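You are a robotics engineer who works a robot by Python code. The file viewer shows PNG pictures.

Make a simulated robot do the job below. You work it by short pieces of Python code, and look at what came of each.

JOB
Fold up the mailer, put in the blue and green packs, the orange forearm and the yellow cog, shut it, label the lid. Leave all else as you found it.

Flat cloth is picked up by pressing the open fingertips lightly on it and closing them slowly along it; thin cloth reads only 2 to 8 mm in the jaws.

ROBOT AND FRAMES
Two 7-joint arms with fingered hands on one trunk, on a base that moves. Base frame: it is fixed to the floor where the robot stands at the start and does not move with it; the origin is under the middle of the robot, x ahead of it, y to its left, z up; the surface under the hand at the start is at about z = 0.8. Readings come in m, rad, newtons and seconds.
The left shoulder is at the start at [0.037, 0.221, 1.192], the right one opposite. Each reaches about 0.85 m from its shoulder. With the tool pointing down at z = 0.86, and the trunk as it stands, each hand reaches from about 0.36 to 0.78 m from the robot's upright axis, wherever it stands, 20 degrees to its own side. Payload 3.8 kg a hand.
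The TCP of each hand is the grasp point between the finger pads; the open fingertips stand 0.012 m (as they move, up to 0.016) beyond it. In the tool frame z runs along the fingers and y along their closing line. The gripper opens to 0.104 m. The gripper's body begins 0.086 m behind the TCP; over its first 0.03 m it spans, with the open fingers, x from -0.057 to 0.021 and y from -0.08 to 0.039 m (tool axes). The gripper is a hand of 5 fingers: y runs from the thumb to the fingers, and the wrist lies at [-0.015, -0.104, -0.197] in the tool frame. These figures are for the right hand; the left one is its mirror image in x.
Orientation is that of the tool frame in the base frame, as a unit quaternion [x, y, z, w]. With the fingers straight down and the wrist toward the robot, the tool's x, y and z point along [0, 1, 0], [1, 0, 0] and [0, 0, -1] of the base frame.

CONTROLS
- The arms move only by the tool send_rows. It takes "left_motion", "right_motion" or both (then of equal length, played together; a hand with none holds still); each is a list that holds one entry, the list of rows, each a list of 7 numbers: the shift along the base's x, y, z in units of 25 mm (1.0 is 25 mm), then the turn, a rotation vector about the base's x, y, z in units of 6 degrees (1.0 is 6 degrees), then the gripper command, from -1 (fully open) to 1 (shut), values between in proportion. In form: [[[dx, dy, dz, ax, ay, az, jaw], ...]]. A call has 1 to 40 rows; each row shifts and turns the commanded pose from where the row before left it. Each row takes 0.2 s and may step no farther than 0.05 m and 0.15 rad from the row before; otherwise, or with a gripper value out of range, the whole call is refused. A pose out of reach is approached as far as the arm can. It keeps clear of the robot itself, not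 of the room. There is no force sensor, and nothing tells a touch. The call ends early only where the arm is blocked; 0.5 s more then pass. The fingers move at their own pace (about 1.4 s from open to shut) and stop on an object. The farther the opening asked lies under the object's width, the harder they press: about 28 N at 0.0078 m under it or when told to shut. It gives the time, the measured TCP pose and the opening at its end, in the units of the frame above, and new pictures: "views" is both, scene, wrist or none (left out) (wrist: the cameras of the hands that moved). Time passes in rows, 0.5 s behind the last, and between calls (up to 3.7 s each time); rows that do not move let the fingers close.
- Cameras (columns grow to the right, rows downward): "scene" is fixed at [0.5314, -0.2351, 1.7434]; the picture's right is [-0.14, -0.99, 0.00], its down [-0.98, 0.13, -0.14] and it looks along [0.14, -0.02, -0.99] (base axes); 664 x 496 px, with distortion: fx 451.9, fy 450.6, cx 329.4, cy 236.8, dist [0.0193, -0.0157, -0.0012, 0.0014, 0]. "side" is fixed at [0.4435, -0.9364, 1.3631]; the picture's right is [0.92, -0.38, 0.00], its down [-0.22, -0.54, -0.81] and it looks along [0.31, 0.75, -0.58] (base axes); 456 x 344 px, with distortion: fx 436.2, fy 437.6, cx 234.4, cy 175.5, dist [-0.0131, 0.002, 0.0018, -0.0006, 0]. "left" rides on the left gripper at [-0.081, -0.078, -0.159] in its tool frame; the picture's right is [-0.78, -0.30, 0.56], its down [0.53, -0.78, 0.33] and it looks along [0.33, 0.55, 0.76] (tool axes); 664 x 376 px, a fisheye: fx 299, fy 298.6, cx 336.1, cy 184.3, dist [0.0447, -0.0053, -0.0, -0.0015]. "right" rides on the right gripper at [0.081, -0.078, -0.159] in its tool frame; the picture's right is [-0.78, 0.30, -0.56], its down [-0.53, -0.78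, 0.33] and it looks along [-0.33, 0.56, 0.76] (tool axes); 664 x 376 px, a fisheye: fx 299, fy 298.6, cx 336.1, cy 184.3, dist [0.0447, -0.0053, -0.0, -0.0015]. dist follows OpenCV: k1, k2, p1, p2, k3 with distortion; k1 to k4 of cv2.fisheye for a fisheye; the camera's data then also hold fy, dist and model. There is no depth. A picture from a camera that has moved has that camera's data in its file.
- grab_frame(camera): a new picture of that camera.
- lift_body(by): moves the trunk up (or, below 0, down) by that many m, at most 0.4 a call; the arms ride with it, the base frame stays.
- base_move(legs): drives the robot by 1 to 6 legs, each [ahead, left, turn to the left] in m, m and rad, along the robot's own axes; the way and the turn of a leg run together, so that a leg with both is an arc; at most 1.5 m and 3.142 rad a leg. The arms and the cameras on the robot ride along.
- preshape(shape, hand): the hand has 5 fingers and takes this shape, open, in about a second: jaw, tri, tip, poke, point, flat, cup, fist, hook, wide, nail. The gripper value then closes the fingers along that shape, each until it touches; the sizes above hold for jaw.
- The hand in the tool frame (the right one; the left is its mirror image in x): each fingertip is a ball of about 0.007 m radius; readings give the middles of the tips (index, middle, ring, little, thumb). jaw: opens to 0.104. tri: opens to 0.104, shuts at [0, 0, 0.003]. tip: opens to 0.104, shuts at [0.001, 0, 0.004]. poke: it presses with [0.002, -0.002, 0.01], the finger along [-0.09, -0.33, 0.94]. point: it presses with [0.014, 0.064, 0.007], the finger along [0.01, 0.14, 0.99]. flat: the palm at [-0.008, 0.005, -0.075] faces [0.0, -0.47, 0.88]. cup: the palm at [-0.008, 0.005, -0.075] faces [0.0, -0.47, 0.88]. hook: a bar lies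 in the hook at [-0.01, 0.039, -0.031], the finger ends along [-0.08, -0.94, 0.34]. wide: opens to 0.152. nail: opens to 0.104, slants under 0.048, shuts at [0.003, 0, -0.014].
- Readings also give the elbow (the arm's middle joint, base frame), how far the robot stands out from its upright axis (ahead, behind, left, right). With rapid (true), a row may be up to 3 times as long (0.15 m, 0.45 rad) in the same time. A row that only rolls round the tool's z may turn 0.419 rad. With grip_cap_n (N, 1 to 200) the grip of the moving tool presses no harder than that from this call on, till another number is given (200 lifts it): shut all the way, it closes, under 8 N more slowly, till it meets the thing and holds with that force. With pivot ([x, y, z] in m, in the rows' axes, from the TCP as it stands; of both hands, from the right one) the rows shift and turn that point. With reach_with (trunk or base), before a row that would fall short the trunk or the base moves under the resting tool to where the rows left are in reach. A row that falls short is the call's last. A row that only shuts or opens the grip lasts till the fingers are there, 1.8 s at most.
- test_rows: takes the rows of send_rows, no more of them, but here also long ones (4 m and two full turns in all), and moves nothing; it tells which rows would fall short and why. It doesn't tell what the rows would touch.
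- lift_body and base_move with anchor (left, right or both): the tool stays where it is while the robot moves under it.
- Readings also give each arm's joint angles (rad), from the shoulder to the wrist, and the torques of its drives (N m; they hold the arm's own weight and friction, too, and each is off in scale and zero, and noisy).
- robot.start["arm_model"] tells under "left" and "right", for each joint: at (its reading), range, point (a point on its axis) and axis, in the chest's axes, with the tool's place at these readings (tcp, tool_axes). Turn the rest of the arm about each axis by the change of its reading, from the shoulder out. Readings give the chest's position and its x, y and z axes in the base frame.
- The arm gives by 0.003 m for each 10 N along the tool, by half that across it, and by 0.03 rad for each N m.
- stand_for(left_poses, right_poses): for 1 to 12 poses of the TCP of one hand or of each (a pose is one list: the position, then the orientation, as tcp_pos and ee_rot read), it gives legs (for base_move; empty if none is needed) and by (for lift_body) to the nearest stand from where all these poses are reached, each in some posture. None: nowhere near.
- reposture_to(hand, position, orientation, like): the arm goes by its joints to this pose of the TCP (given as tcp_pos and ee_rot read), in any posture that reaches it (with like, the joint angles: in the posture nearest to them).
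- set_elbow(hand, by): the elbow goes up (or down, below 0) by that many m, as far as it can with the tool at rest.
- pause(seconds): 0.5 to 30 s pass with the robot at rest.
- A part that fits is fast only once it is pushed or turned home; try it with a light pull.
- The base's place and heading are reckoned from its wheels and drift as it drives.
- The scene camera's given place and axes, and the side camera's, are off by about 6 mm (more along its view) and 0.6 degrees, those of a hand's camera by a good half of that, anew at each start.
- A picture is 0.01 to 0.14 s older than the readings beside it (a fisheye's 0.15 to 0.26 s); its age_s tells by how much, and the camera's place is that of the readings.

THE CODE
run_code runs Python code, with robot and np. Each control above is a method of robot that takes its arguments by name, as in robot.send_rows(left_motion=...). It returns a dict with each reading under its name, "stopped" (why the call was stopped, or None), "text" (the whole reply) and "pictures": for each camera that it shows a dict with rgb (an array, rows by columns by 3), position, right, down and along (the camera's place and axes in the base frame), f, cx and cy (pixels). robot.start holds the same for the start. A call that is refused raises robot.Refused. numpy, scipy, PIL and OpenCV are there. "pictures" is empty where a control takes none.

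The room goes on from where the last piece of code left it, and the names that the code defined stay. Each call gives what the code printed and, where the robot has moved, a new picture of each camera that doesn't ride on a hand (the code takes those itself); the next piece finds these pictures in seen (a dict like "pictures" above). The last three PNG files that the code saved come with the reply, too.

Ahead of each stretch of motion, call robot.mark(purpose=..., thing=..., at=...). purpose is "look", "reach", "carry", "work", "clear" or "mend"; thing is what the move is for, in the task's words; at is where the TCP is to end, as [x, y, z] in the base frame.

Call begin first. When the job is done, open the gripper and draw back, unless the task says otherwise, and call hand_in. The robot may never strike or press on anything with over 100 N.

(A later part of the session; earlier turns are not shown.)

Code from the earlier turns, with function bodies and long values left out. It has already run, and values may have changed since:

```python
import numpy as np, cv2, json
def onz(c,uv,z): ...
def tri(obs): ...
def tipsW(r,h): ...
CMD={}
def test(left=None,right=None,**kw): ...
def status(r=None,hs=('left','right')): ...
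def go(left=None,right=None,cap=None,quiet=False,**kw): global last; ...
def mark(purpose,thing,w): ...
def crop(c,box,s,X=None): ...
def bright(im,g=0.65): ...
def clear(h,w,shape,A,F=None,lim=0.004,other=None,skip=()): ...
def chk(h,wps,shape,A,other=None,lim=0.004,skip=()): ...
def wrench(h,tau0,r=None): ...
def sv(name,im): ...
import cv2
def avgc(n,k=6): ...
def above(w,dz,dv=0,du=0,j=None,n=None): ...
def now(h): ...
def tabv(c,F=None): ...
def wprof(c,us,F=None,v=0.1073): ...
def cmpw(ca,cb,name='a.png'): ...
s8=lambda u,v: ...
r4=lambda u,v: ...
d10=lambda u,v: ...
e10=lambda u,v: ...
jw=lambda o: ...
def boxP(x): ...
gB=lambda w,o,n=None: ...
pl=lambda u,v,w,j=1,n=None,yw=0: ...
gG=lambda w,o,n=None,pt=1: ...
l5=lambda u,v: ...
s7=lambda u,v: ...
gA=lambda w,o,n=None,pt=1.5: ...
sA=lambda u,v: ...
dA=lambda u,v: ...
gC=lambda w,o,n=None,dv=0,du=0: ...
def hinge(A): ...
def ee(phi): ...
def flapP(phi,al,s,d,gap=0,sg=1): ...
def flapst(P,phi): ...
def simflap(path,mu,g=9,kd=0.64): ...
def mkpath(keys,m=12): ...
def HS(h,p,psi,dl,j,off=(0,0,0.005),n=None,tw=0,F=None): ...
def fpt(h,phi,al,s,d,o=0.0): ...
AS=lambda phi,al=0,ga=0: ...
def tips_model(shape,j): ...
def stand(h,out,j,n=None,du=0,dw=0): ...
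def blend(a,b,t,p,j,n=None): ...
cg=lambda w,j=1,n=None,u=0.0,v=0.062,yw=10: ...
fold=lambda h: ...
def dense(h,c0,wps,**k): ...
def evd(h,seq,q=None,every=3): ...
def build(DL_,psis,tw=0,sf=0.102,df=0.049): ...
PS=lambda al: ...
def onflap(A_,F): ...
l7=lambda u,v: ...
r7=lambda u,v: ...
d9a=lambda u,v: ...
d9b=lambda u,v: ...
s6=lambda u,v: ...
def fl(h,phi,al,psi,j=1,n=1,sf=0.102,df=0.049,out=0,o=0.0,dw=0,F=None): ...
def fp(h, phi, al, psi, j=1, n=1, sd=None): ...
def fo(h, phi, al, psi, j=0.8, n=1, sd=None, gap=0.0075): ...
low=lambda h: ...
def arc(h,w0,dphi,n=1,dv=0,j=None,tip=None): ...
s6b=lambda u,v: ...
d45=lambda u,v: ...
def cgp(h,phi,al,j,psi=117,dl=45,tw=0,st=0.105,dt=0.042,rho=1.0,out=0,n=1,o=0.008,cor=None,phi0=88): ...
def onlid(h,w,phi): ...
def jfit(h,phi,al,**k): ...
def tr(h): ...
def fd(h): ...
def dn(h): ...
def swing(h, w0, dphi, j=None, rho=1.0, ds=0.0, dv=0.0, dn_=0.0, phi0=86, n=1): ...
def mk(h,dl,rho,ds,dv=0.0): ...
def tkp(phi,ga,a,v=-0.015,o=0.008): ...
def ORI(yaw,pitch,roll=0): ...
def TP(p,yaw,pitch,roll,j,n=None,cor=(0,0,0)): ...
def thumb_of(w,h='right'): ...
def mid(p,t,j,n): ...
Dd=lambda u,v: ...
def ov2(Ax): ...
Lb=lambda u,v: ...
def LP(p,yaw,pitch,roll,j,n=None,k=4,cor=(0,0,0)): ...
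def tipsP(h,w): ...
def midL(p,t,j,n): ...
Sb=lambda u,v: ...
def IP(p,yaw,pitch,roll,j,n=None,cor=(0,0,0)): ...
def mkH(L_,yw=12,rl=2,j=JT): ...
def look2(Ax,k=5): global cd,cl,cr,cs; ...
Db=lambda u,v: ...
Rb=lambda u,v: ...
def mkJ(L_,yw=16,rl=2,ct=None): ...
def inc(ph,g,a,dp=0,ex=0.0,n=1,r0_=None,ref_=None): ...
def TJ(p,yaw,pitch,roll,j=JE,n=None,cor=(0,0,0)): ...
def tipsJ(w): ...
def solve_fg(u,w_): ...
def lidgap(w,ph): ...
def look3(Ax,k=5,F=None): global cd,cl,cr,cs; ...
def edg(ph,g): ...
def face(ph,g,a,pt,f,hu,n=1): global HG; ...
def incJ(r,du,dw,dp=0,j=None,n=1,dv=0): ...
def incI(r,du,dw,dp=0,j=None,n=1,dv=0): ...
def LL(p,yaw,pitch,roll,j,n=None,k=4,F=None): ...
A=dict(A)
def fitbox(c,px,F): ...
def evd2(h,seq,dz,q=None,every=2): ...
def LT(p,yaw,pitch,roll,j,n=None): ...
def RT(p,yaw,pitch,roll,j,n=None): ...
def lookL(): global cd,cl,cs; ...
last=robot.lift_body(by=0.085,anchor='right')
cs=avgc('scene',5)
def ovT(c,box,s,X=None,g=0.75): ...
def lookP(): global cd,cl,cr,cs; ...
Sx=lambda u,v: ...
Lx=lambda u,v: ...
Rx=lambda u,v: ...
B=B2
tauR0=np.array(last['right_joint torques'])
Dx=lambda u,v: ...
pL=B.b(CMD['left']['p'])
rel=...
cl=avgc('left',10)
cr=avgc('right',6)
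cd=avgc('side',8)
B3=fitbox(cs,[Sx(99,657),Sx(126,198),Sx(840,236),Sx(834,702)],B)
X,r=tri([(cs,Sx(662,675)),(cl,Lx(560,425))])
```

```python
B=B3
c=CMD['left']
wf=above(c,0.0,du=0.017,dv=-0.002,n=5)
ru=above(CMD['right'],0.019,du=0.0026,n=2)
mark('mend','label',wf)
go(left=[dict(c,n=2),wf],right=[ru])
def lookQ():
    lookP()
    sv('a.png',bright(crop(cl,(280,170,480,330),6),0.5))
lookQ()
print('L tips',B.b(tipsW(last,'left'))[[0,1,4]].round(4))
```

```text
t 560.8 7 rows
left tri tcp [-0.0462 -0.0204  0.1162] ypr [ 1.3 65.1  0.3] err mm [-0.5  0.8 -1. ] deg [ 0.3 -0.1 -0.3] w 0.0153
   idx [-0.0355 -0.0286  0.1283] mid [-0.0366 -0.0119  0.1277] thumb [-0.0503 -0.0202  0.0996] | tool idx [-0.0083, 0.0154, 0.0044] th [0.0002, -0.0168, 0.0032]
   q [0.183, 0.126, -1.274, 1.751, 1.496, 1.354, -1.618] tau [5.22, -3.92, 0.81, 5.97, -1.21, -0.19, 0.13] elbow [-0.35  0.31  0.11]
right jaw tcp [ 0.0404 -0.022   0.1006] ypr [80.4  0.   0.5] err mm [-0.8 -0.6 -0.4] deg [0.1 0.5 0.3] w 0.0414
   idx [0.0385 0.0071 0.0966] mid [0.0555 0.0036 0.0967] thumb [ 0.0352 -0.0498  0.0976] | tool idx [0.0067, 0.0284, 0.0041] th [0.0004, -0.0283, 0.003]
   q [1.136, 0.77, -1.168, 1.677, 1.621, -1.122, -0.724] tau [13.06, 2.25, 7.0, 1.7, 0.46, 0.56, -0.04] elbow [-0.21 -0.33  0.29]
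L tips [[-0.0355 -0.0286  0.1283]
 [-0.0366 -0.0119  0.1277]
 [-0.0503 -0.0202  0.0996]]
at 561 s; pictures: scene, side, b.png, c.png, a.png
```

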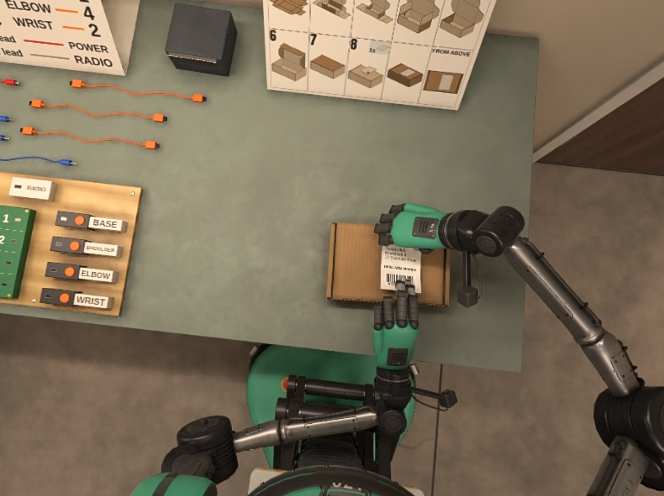

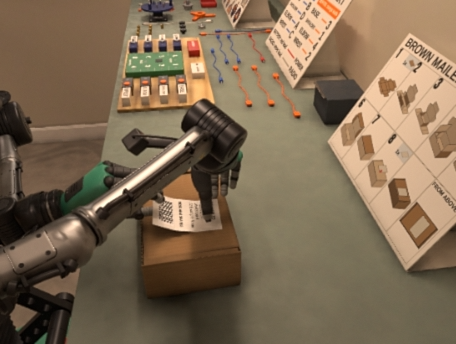

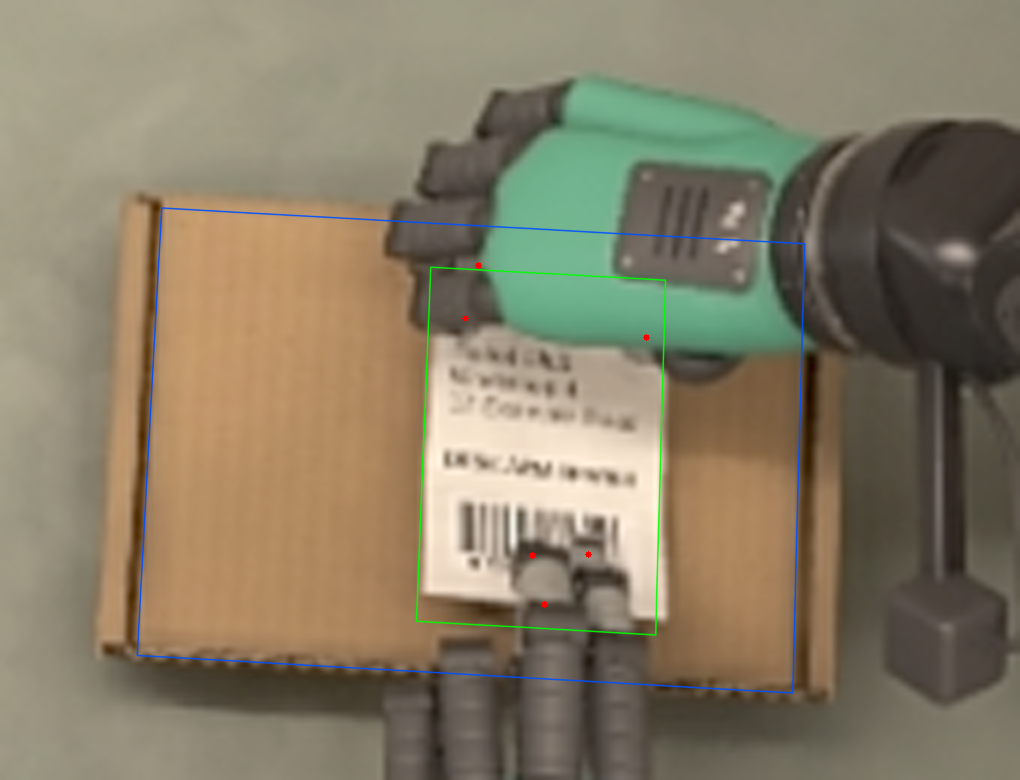

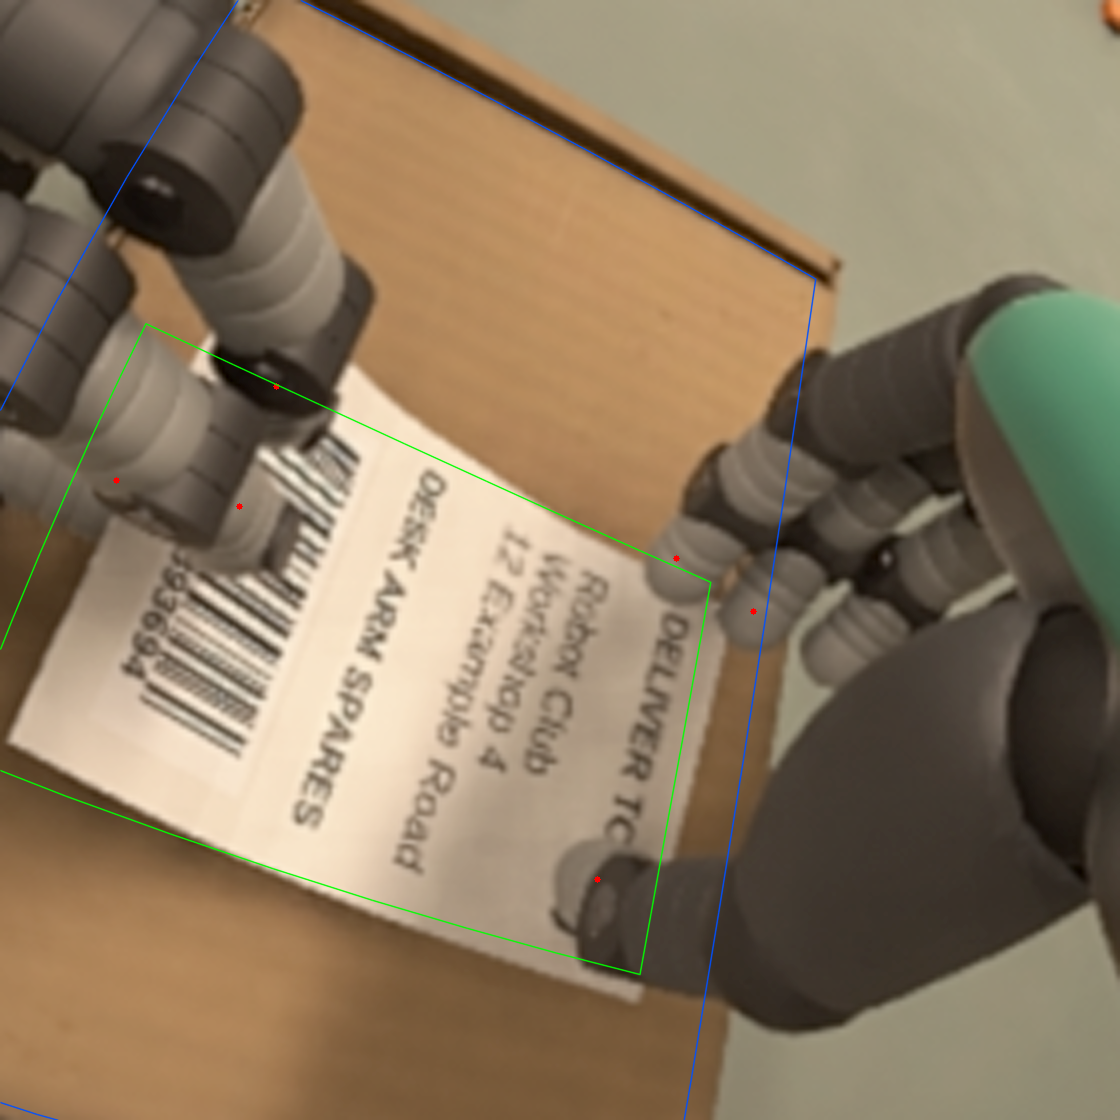

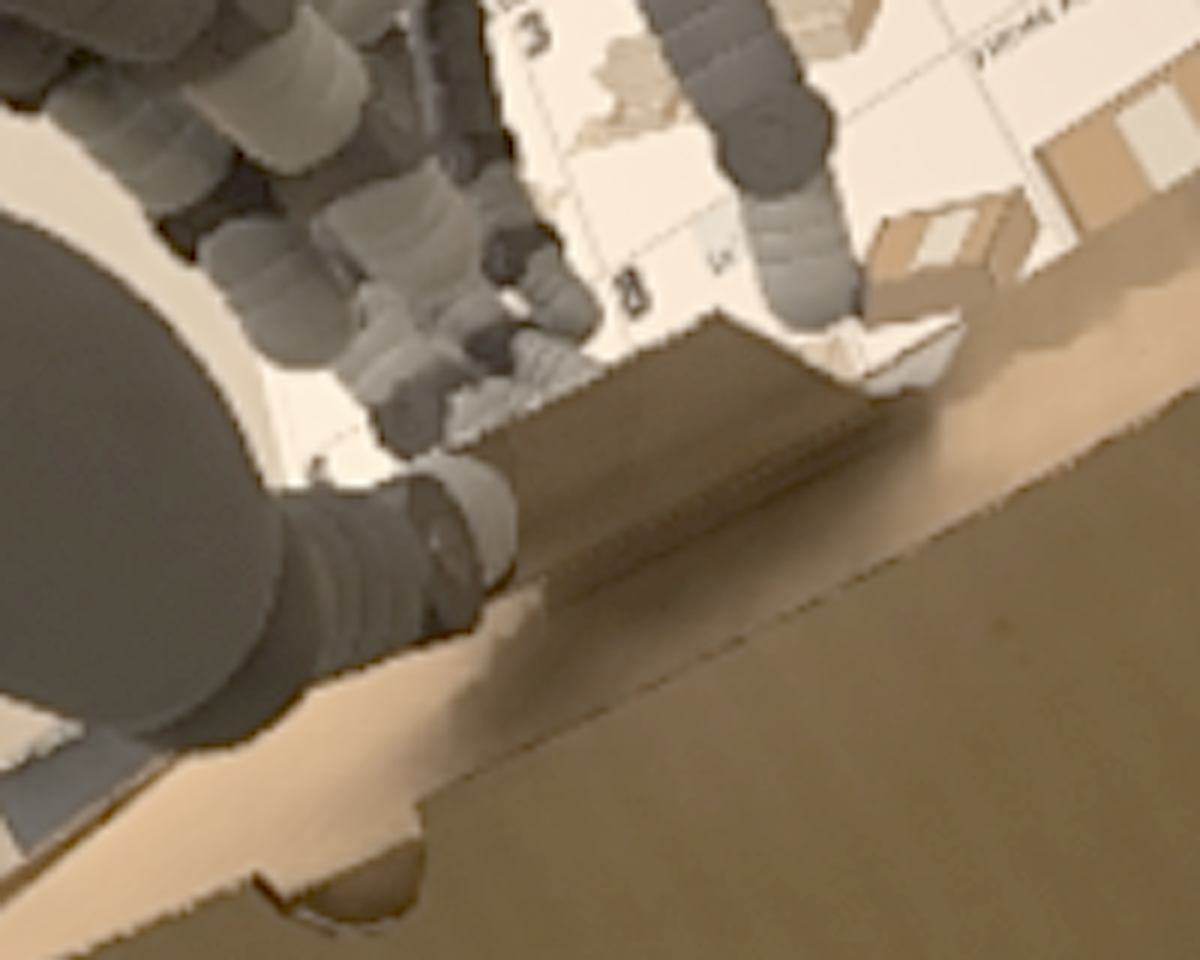

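```python
c=CMD['left']
w1=above(c,-0.002,du=0.001,dv=-0.003,n=2)
w2=above(w1,-0.003,du=-0.012,n=4)
rp=[RT((0.038,-0.024,0.093),80,0,0,0.2,n=2),RT((0.038,-0.024,0.081),80,0,0,0.2,n=3)]
chk('left',[w1,w2],'tri',A,lim=0.006)
tauR0=np.array(last['right_joint torques'])
mark('work','label',rp[-1])
go(left=[w1,dict(w1,n=4),w2],right=rp)
print('force',wrench('right',tauR0))
lookQ()
print('L tips',B.b(tipsW(last,'left'))[[0,1,4]].round(4))
```

```text
t 564.0 10 rows
left tri tcp [-0.0569 -0.0236  0.1105] ypr [ 1.2 65.3  0.2] err mm [-0.2  0.6 -1.7] deg [ 0.2 -0.3 -0.4] w 0.0174
   idx [-0.0462 -0.0317  0.1226] mid [-0.0473 -0.0151  0.122 ] thumb [-0.0606 -0.0238  0.094 ] | tool idx [-0.0083, 0.0154, 0.0044] th [-0.0002, -0.0165, 0.0035]
   q [0.168, 0.115, -1.29, 1.735, 1.473, 1.368, -1.609] tau [5.32, -5.01, 1.13, 5.54, -1.12, -0.27, 0.06] elbow [-0.35  0.31  0.11]
right jaw tcp [ 0.0377 -0.0233  0.0896] ypr [79.8  0.3 -0.2] err mm [-0.3  0.7  8.6] deg [ 0.2 -0.2 -0.2] w 0.0401
   idx [0.0361 0.0058 0.0856] mid [0.0531 0.0022 0.086 ] thumb [ 0.0323 -0.0511  0.0865] | tool idx [0.0067, 0.0284, 0.0041] th [0.0004, -0.0283, 0.003]
   q [1.127, 0.789, -1.196, 1.688, 1.618, -1.077, -0.733] tau [6.98, 2.43, 0.95, 0.16, -0.58, -0.09, -0.09] elbow [-0.22 -0.34  0.29]
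force (array([ 0.6211, -2.2838, 14.614 ]), array([0.2141, 0.3257, 0.2978]), array([ 0.25,  0.07, -0.33,  0.  ,  0.01,  0.01, -0.  ]))
L tips [[-0.0462 -0.0317  0.1226]
 [-0.0473 -0.0151  0.122 ]
 [-0.0606 -0.0238  0.094 ]]
at 564 s; pictures: scene, side, b.png, c.png, a.png
```

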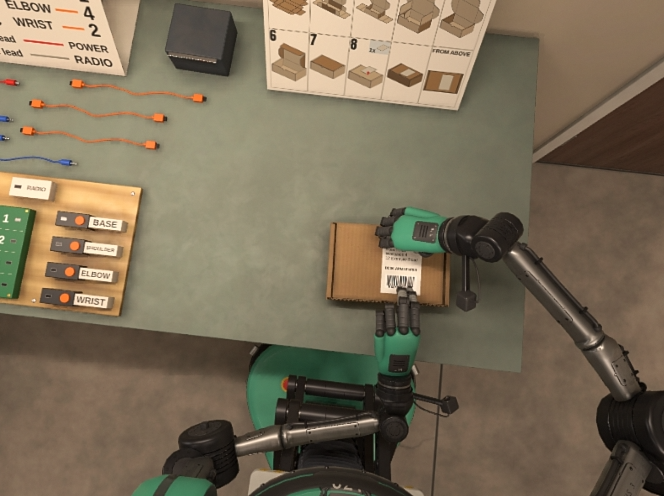

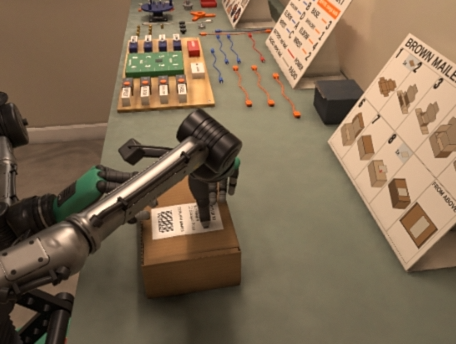

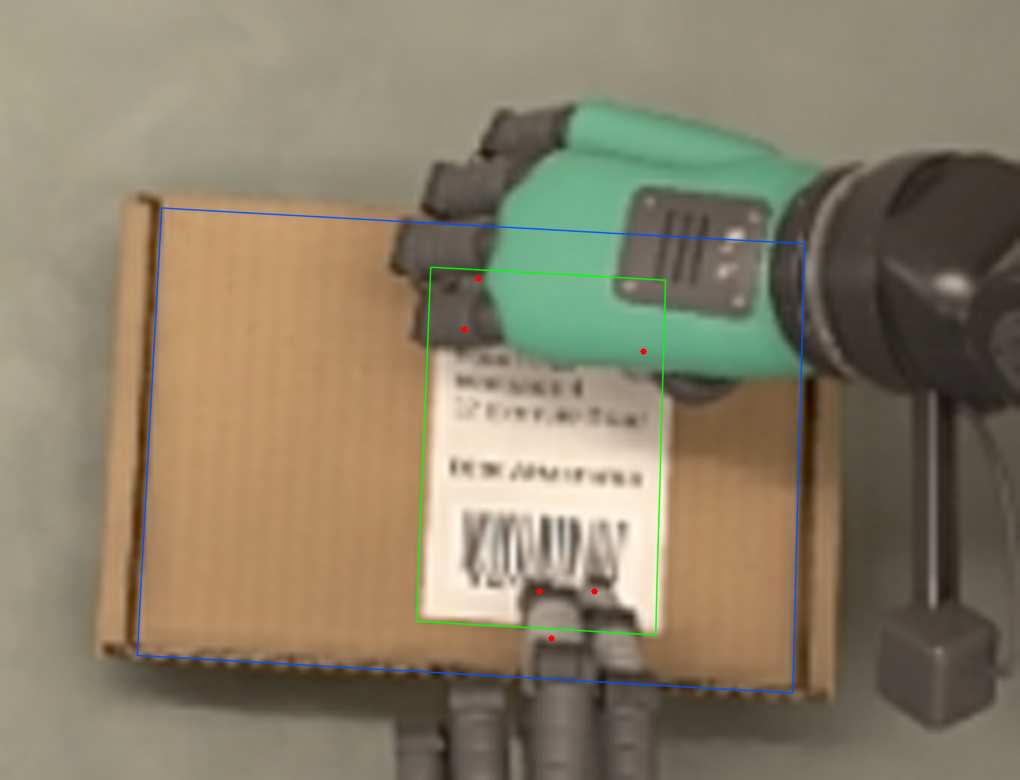

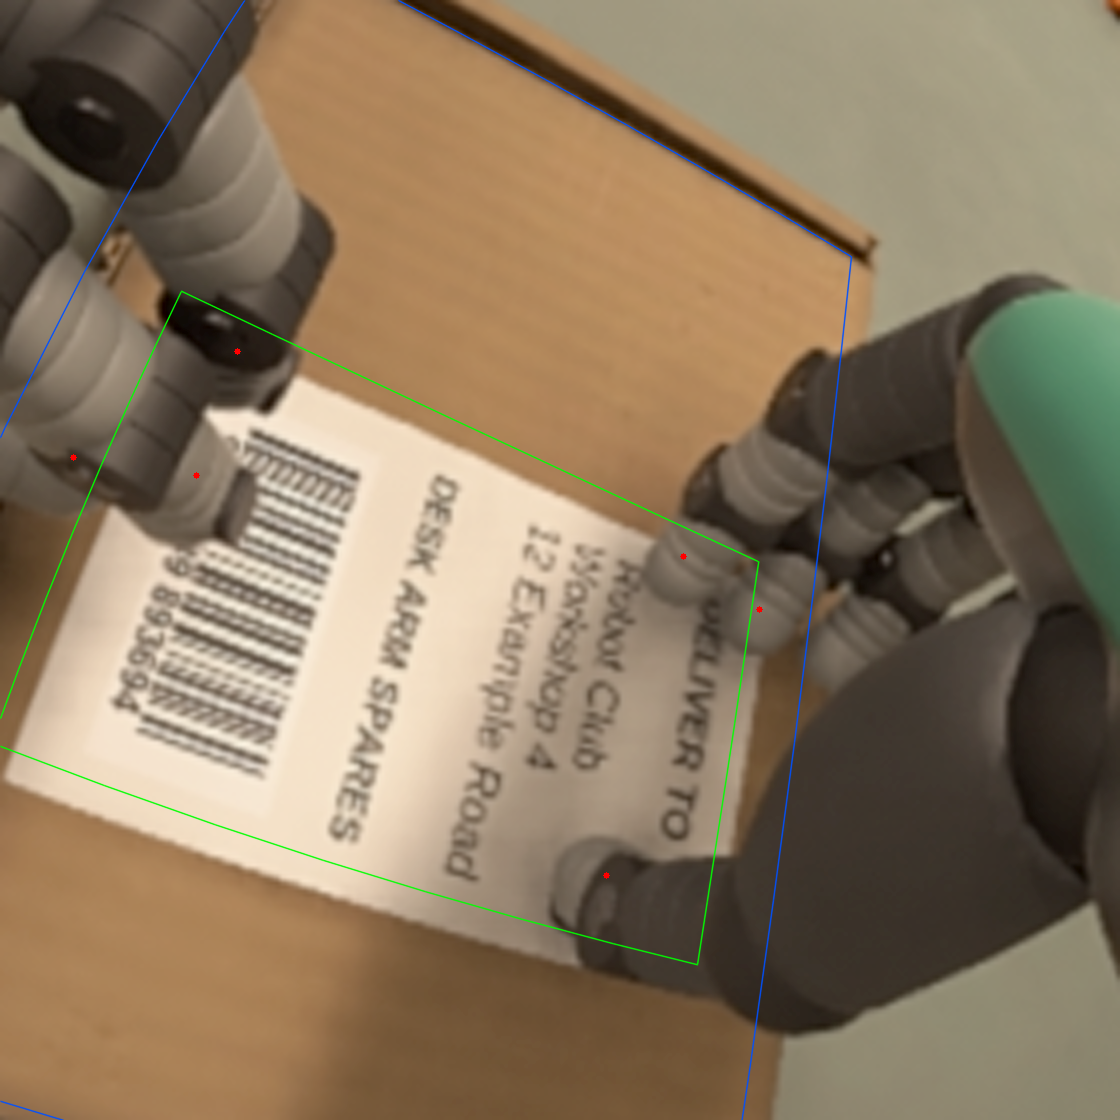

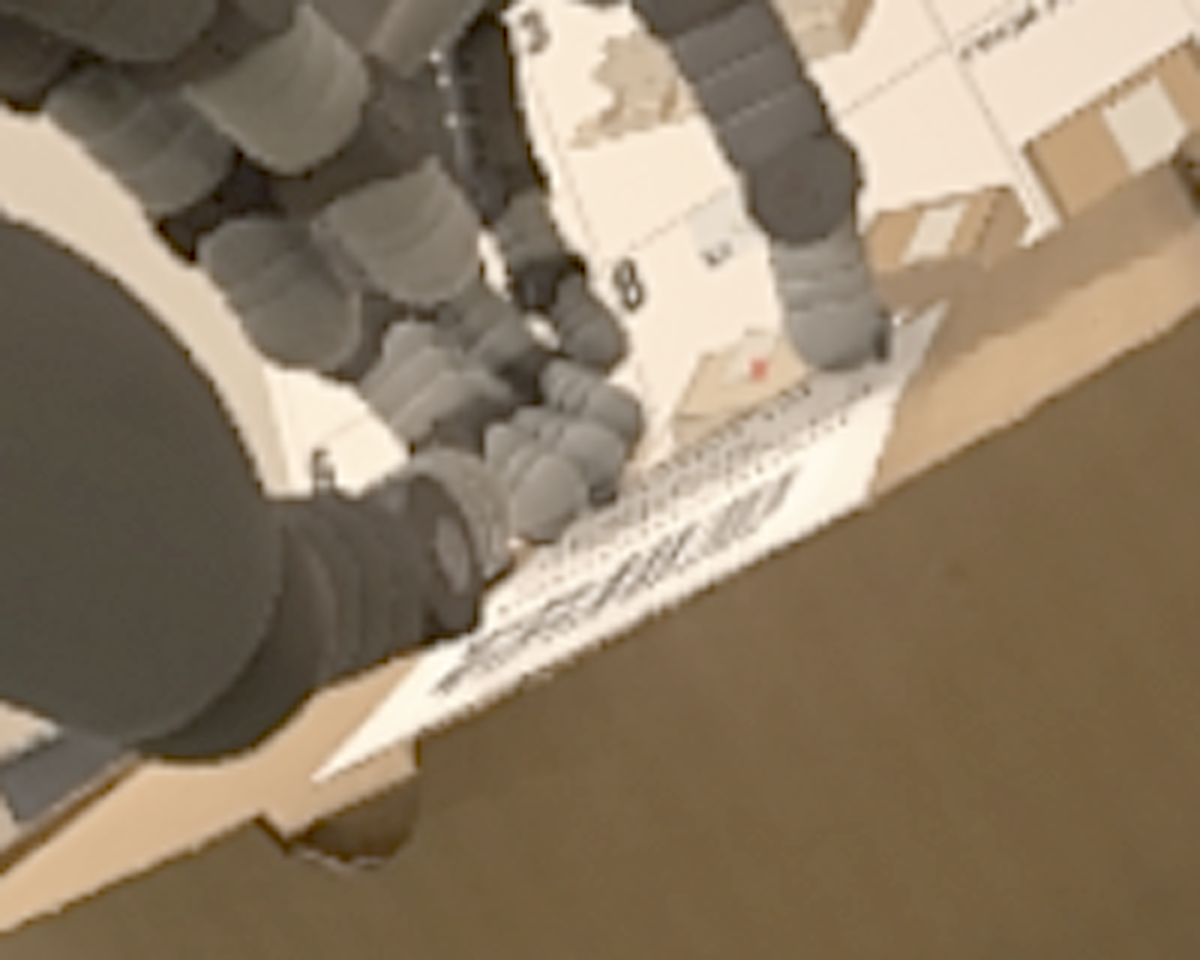

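```python
c=CMD['left']
lw=[above(c,0.022,du=-0.012,dv=0.006,n=2),RT((-0.06,0.07,0.158),0,63,0,0.2,n=3),RT((0.0,0.24,0.175),0,60,0,-1,n=7)]
r0=CMD['right']
rm=[dict(r0,n=2),RT((0.036,-0.024,0.097),80,0,0,0.2,n=2),RT((-0.002,-0.024,0.097),80,0,0,0.2,n=2),RT((-0.004,-0.024,0.0795),80,0,0,0.2,n=4),RT((-0.004,-0.024,0.0795),80,0,0,0.2,n=2)]
sq=test(left=lw,right=rm)
for i,(a,b) in enumerate(zip(sq['left'],sq['right'])):
    cc=clear('left',a,'tri',A,other=(b,'jaw'),lim=0.012)
    if cc: print(i,cc)
evd('left',sq['left'])
```

```text
12 rows: every row is in reach
left fingertips at the last pose, as now bent (base frame): [[0.638, -0.132, 0.984], [0.642, -0.114, 0.984], [0.584, -0.086, 0.994], [0.579, -0.074, 0.997], [0.624, -0.12, 0.957]]
right fingertips at the last pose, as now bent (base frame): [[0.58, -0.351, 0.875], [0.595, -0.357, 0.875], [0.61, -0.363, 0.878], [0.626, -0.367, 0.891], [0.565, -0.406, 0.876]]
0 0 m0.40 j1 dq0.00 [-0.12  0.   -1.06  1.78  1.21  1.11 -1.58] [-0.43  0.28  0.11]
3 0 m0.44 j3 dq0.12 [-0.28  0.13 -0.93  2.07  1.24  0.94 -1.65] [-0.47  0.32  0.12]
6 0 m0.23 j3 dq0.10 [-0.28  0.38 -0.81  2.29  1.49  0.91 -1.69] [-0.46  0.4   0.13]
9 0 m0.11 j3 dq0.09 [-0.25  0.66 -0.66  2.4   1.75  0.95 -1.63] [-0.43  0.47  0.16]
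11 0 m0.08 j3 dq0.09 [-0.3   0.84 -0.5   2.43  1.89  0.94 -1.54] [-0.43  0.51  0.2 ]
at 564 s; pictures: scene, side
```

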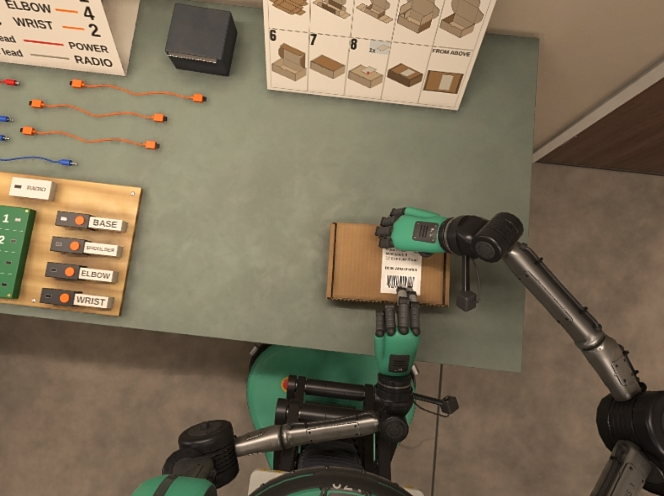

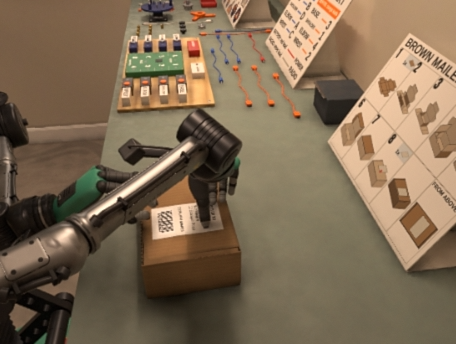

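```python
lw[-1]=RT((0.015,0.235,0.175),0,60,0,-1,n=7)
mark('work','label',rm[-1])
go(left=lw,right=rm)
print('force',wrench('right',tauR0)); print(B.b(now('right')[0]))
lookP(); sv('a.png',bright(crop(cd,(130,190,260,305),9),0.7))
```

```text
t 566.9 12 rows
left tri tcp [0.0146 0.2369 0.1728] ypr [-0.6 60.2  0. ] err mm [-0.4  1.9 -2.2] deg [ 0.  -0.2 -0.6] w 0.0959
   idx [0.0458 0.2272 0.221 ] mid [0.0464 0.2444 0.2202] thumb [-0.013   0.2369  0.1225] | tool idx [-0.0093, 0.0574, 0.0032] th [-0.0003, -0.0573, 0.0011]
   q [0.075, 1.051, -0.843, 2.393, 2.002, 1.169, -1.428] tau [6.12, 5.96, 4.53, 4.29, -1.16, 0.05, 0.06] elbow [-0.35  0.54  0.23]
right jaw tcp [-0.0019 -0.0241  0.0884] ypr [79.8  0.  -0.2] err mm [ 2.1 -0.1  8.9] deg [ 0.  -0.2 -0.2] w 0.0418
   idx [-0.0034  0.005   0.0843] mid [0.0136 0.0003 0.0853] thumb [-0.0064 -0.0517  0.085 ] | tool idx [0.0067, 0.0284, 0.0041] th [-0.0004, -0.0279, 0.0034]
   q [1.075, 0.885, -1.194, 1.861, 1.573, -1.042, -0.649] tau [5.46, 4.57, 0.99, 0.11, -0.5, -0.53, -0.16] elbow [-0.25 -0.36  0.29]
force (array([ 7.0903,  3.2995, 16.1724]), array([-0.8656,  1.4032,  0.7422]), array([-0.35, -0.09,  0.43, -0.  , -0.01, -0.01,  0.  ]))
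[-0.0009 -0.0229  0.0895]
at 567 s; pictures: scene, side, b.png, c.png, a.png
```

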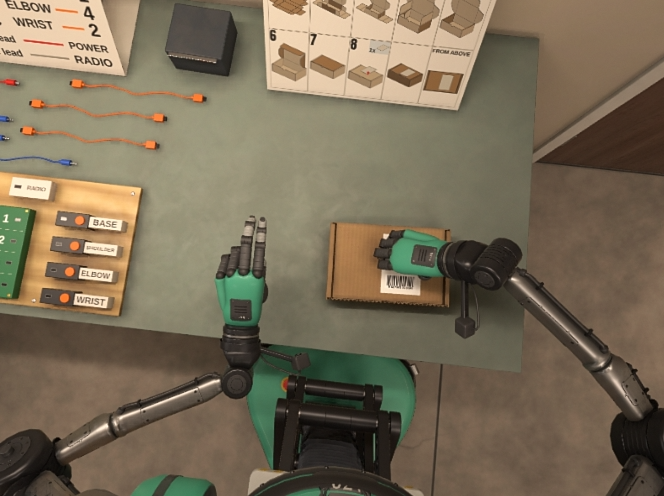

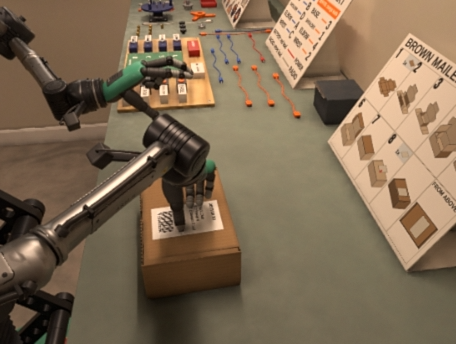

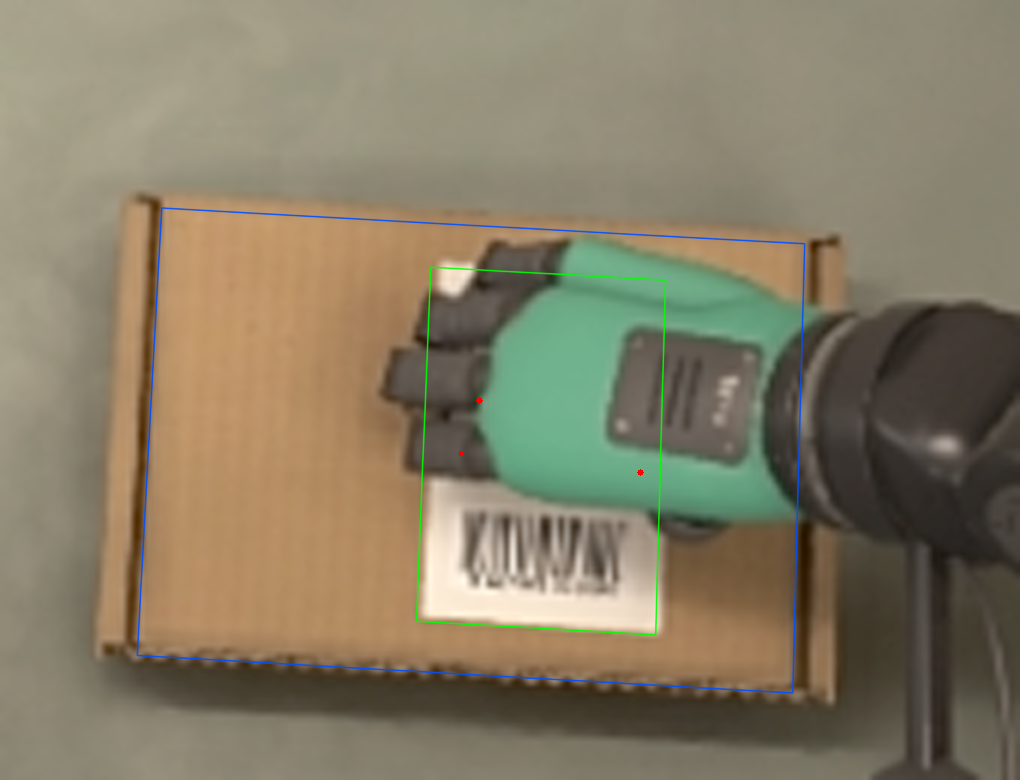

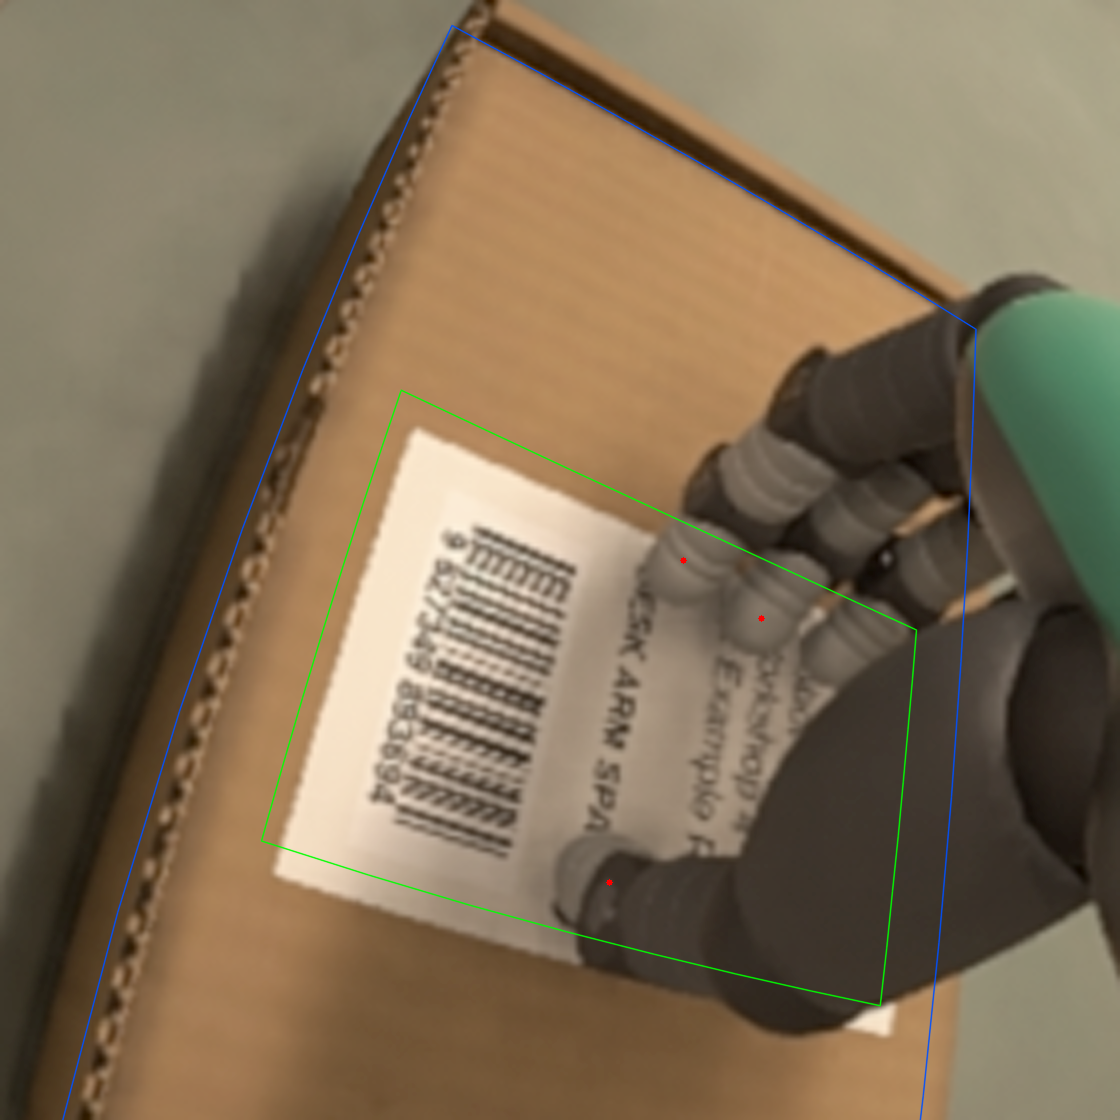

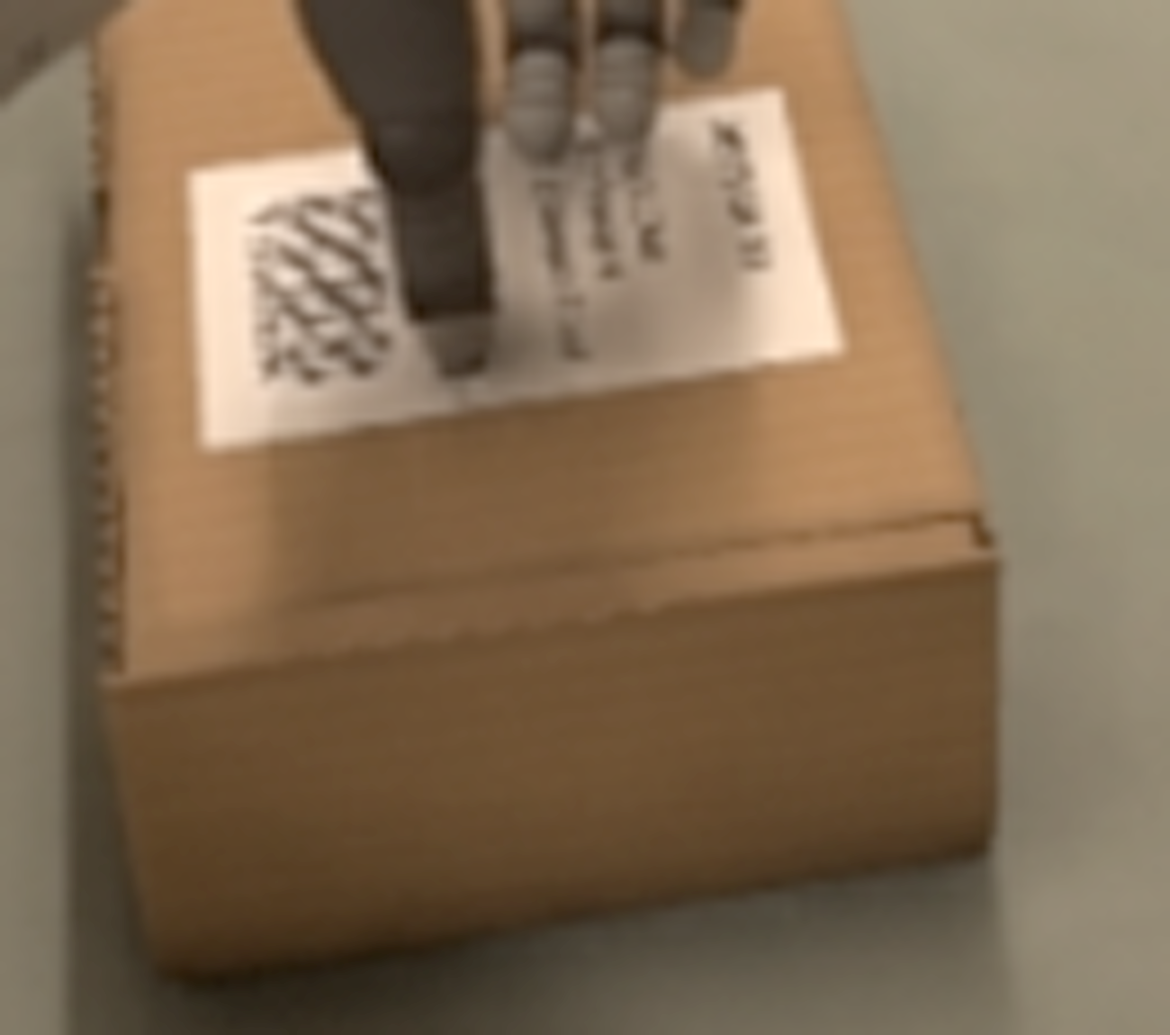

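```python
rf=[RT((-0.007,-0.024,0.096),80,0,0,0.2,n=2),RT((-0.040,-0.024,0.096),80,0,0,0.2,n=2),RT((-0.043,-0.024,0.078),80,0,0,0.2,n=4),RT((-0.043,-0.024,0.078),80,0,0,0.2,n=2)]
mark('work','label',rf[-1])
go(right=rf)
print('force',wrench('right',tauR0)); print(B.b(now('right')[0]))
lookP(); sv('a.png',bright(crop(cd,(130,190,260,305),9),0.7))
cs0,cd0,cr0=avgc('scene',10),avgc('side',10),avgc('right',6); last0=last
```

```text
t 569.1 10 rows
right jaw tcp [-0.0414 -0.0229  0.0862] ypr [79.8  0.4 -0.2] err mm [1.6 1.1 8.2] deg [ 0.3 -0.2 -0.2] w 0.0427
   idx [-0.043   0.0063  0.0823] mid [-0.0259  0.0016  0.0832] thumb [-0.0468 -0.0512  0.0829] | tool idx [0.0067, 0.0284, 0.0041] th [0.0003, -0.0288, 0.0031]
   q [1.023, 0.974, -1.19, 2.018, 1.527, -1.002, -0.578] tau [4.98, 4.79, 0.18, 0.23, -0.69, -0.47, -0.11] elbow [-0.27 -0.37  0.3 ]
force (array([ 9.8325,  3.0743, 19.2024]), array([-1.0219,  2.2061,  1.3112]), array([-0.3 , -0.07,  0.35, -0.  , -0.01, -0.01, -0.  ]))
[-0.0429 -0.0224  0.0888]
at 574 s; pictures: scene, side, b.png, c.png, a.png
```

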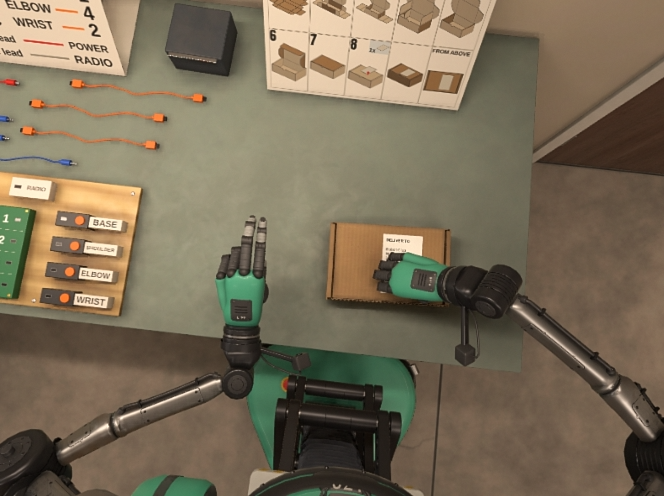

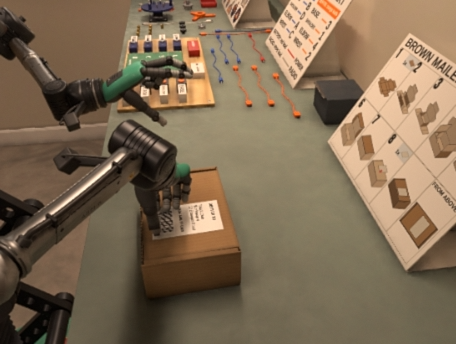

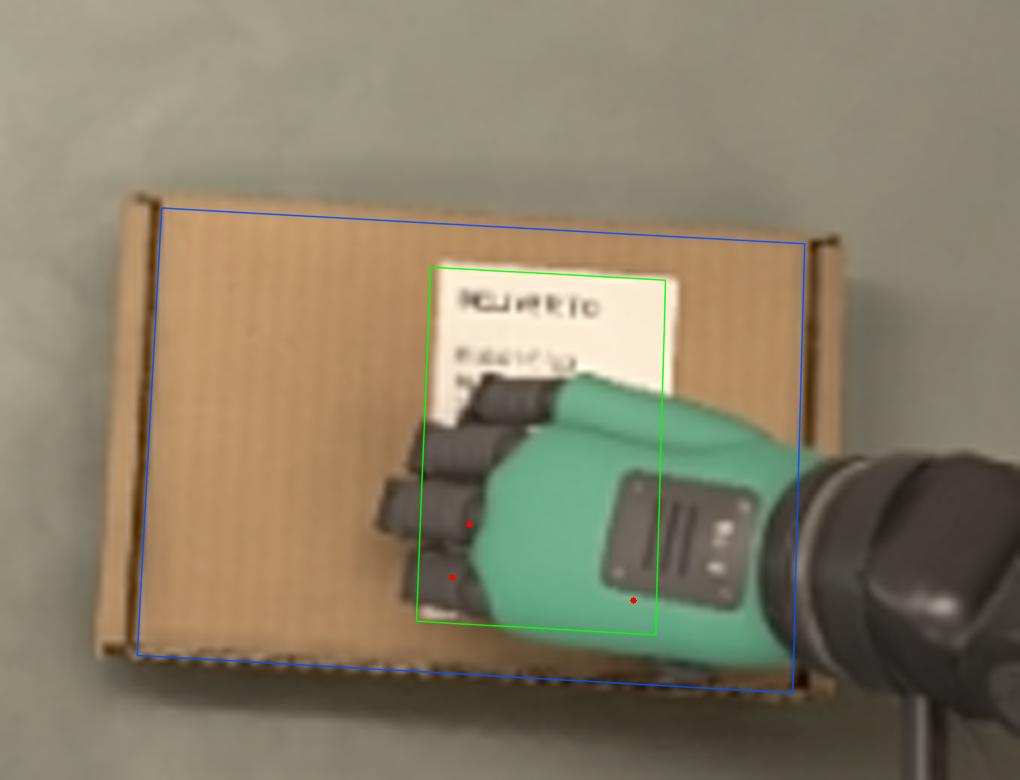

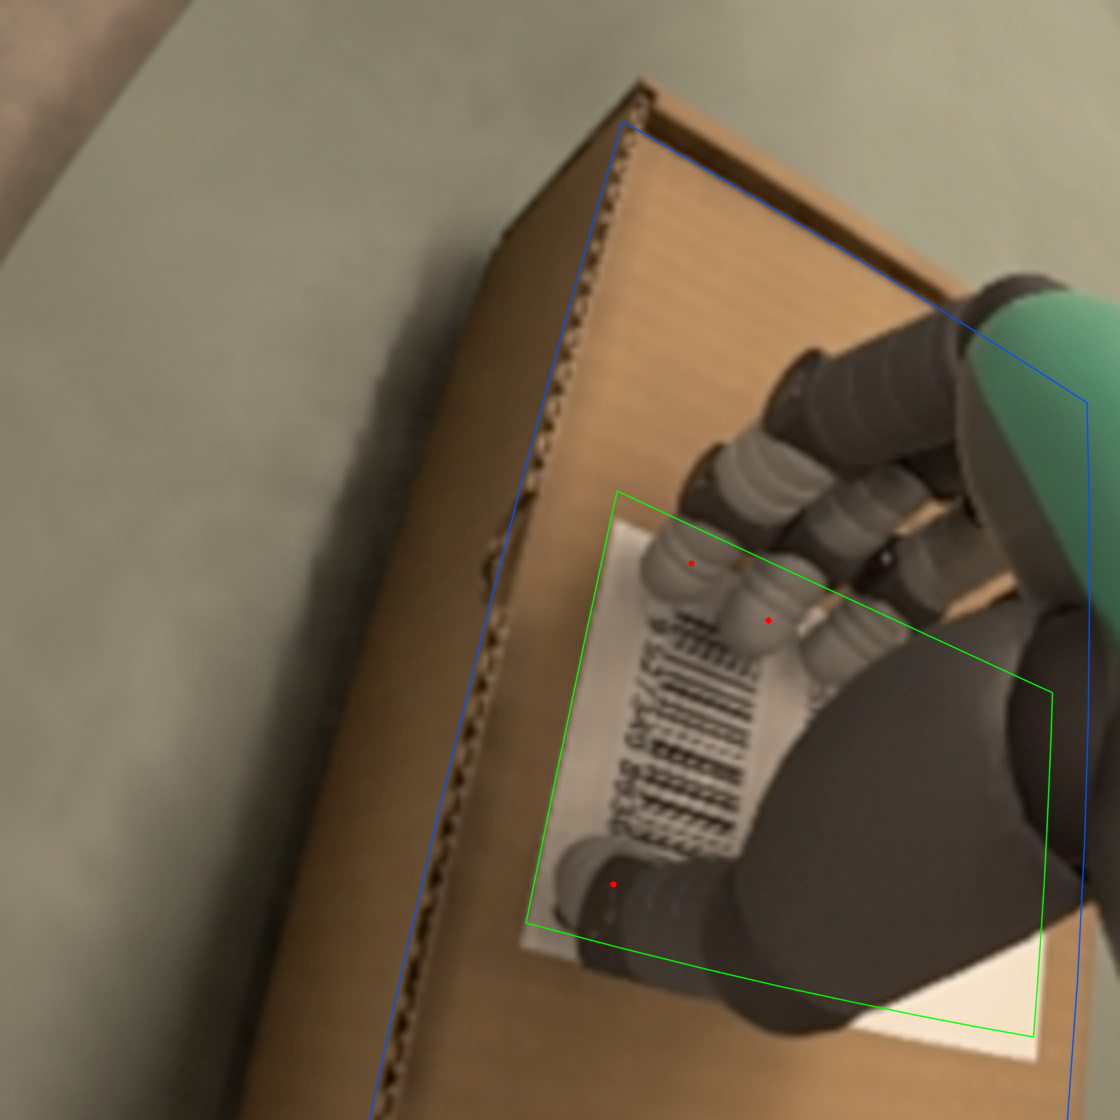

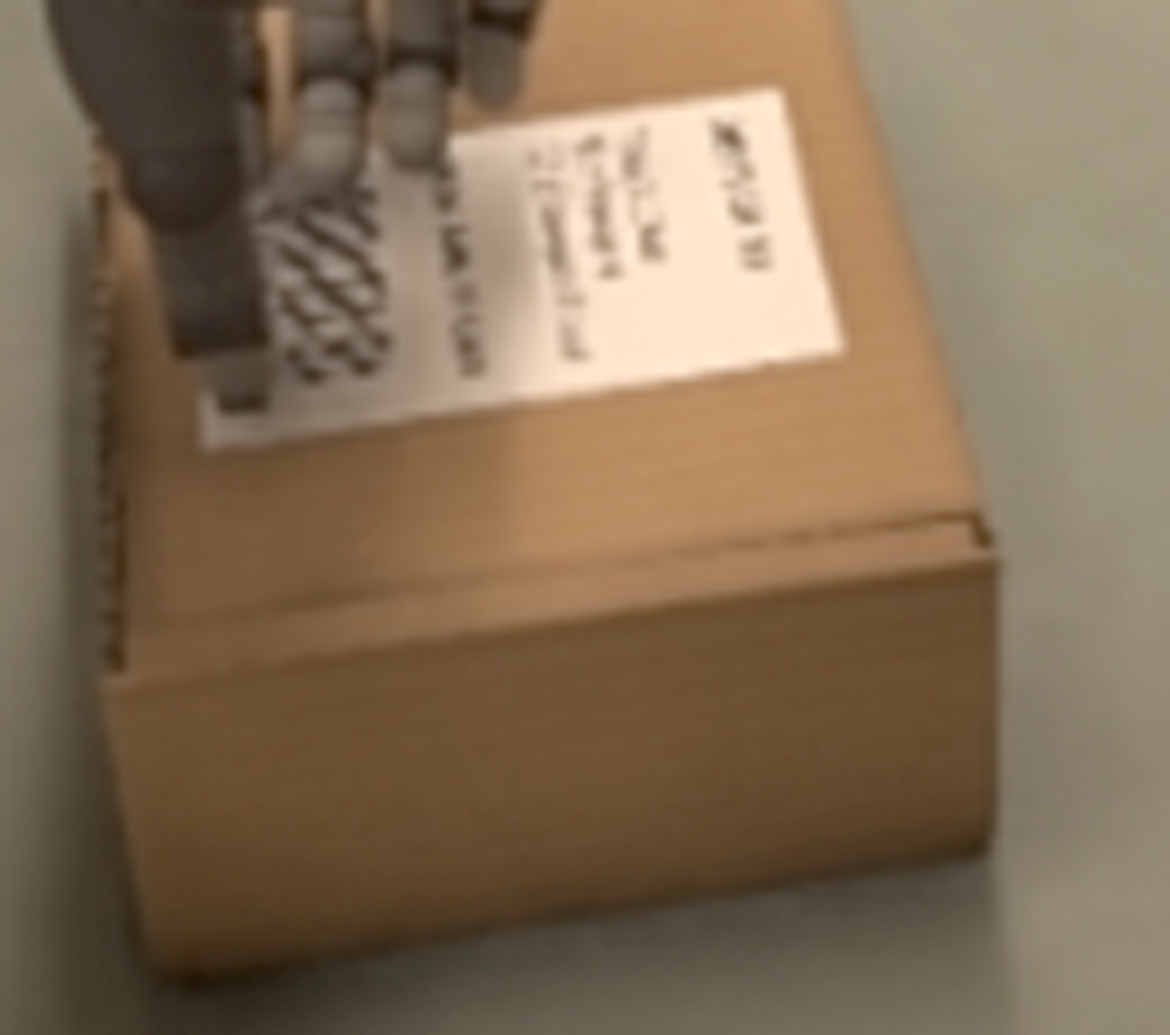

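```python
rt=[RT((-0.043,-0.023,0.0845),80,0,0,0.2,n=1),RT((-0.043,-0.015,0.0845),80,0,0,0.2,n=3)]
mark('work','label',rt[-1])
go(right=rt)
print('force',wrench('right',tauR0))
lookP()
cs1=avgc('scene',10); cd1=avgc('side',10)
def shift(a,b,box):
    g=lambda c: cv2.cvtColor(c['rgb'],cv2.COLOR_RGB2GRAY).astype(np.float32)
    A0=g(a); A1=g(b); t=A0[box[1]:box[3],box[0]:box[2]]; M=np.float32([[1,0,box[0]],[0,1,box[1]]])
    _,M=cv2.findTransformECC(t,A1,M,cv2.MOTION_TRANSLATION,(3,100,1e-6),None,1); return (M[:,2]-box[:2]).round(2)
for nm,bx in dict(box_bl=(325,217,345,235),box_br=(438,224,458,240),box_fl=(320,290,342,306),label_far=(378,230,428,246)).items(): print(nm,shift(cs0,cs1,bx))
sv('a.png',bright(crop(cd1,(130,190,260,305),9),0.7))
```

```text
t 574.8 4 rows
right jaw tcp [-0.0431 -0.0153  0.0881] ypr [79.8  0.4 -0. ] err mm [-0.1 -0.3  3.6] deg [ 0.3 -0.1 -0.2] w 0.0418
   idx [-0.0446  0.0139  0.0842] mid [-0.0267  0.0113  0.0842] thumb [-0.0485 -0.0435  0.0848] | tool idx [0.0067, 0.0284, 0.0041] th [0.0003, -0.0288, 0.0031]
   q [1.052, 0.963, -1.222, 2.026, 1.52, -0.991, -0.548] tau [7.62, 1.86, 3.63, 1.71, 0.22, 0.36, -0.01] elbow [-0.26 -0.37  0.3 ]
force (array([ 5.1251, -1.9241, 11.4135]), array([-0.5338,  1.0977,  0.6717]), array([-0.8 , -0.17,  0.91, -0.  , -0.02, -0.03, -0.  ]))
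box_bl [-0.02 -0.04]
box_br [-0.02 -0.02]
box_fl [-0.03 -0.01]
label_far [ 0.   -0.03]
at 578 s; pictures: scene, side, b.png, c.png, a.png
```

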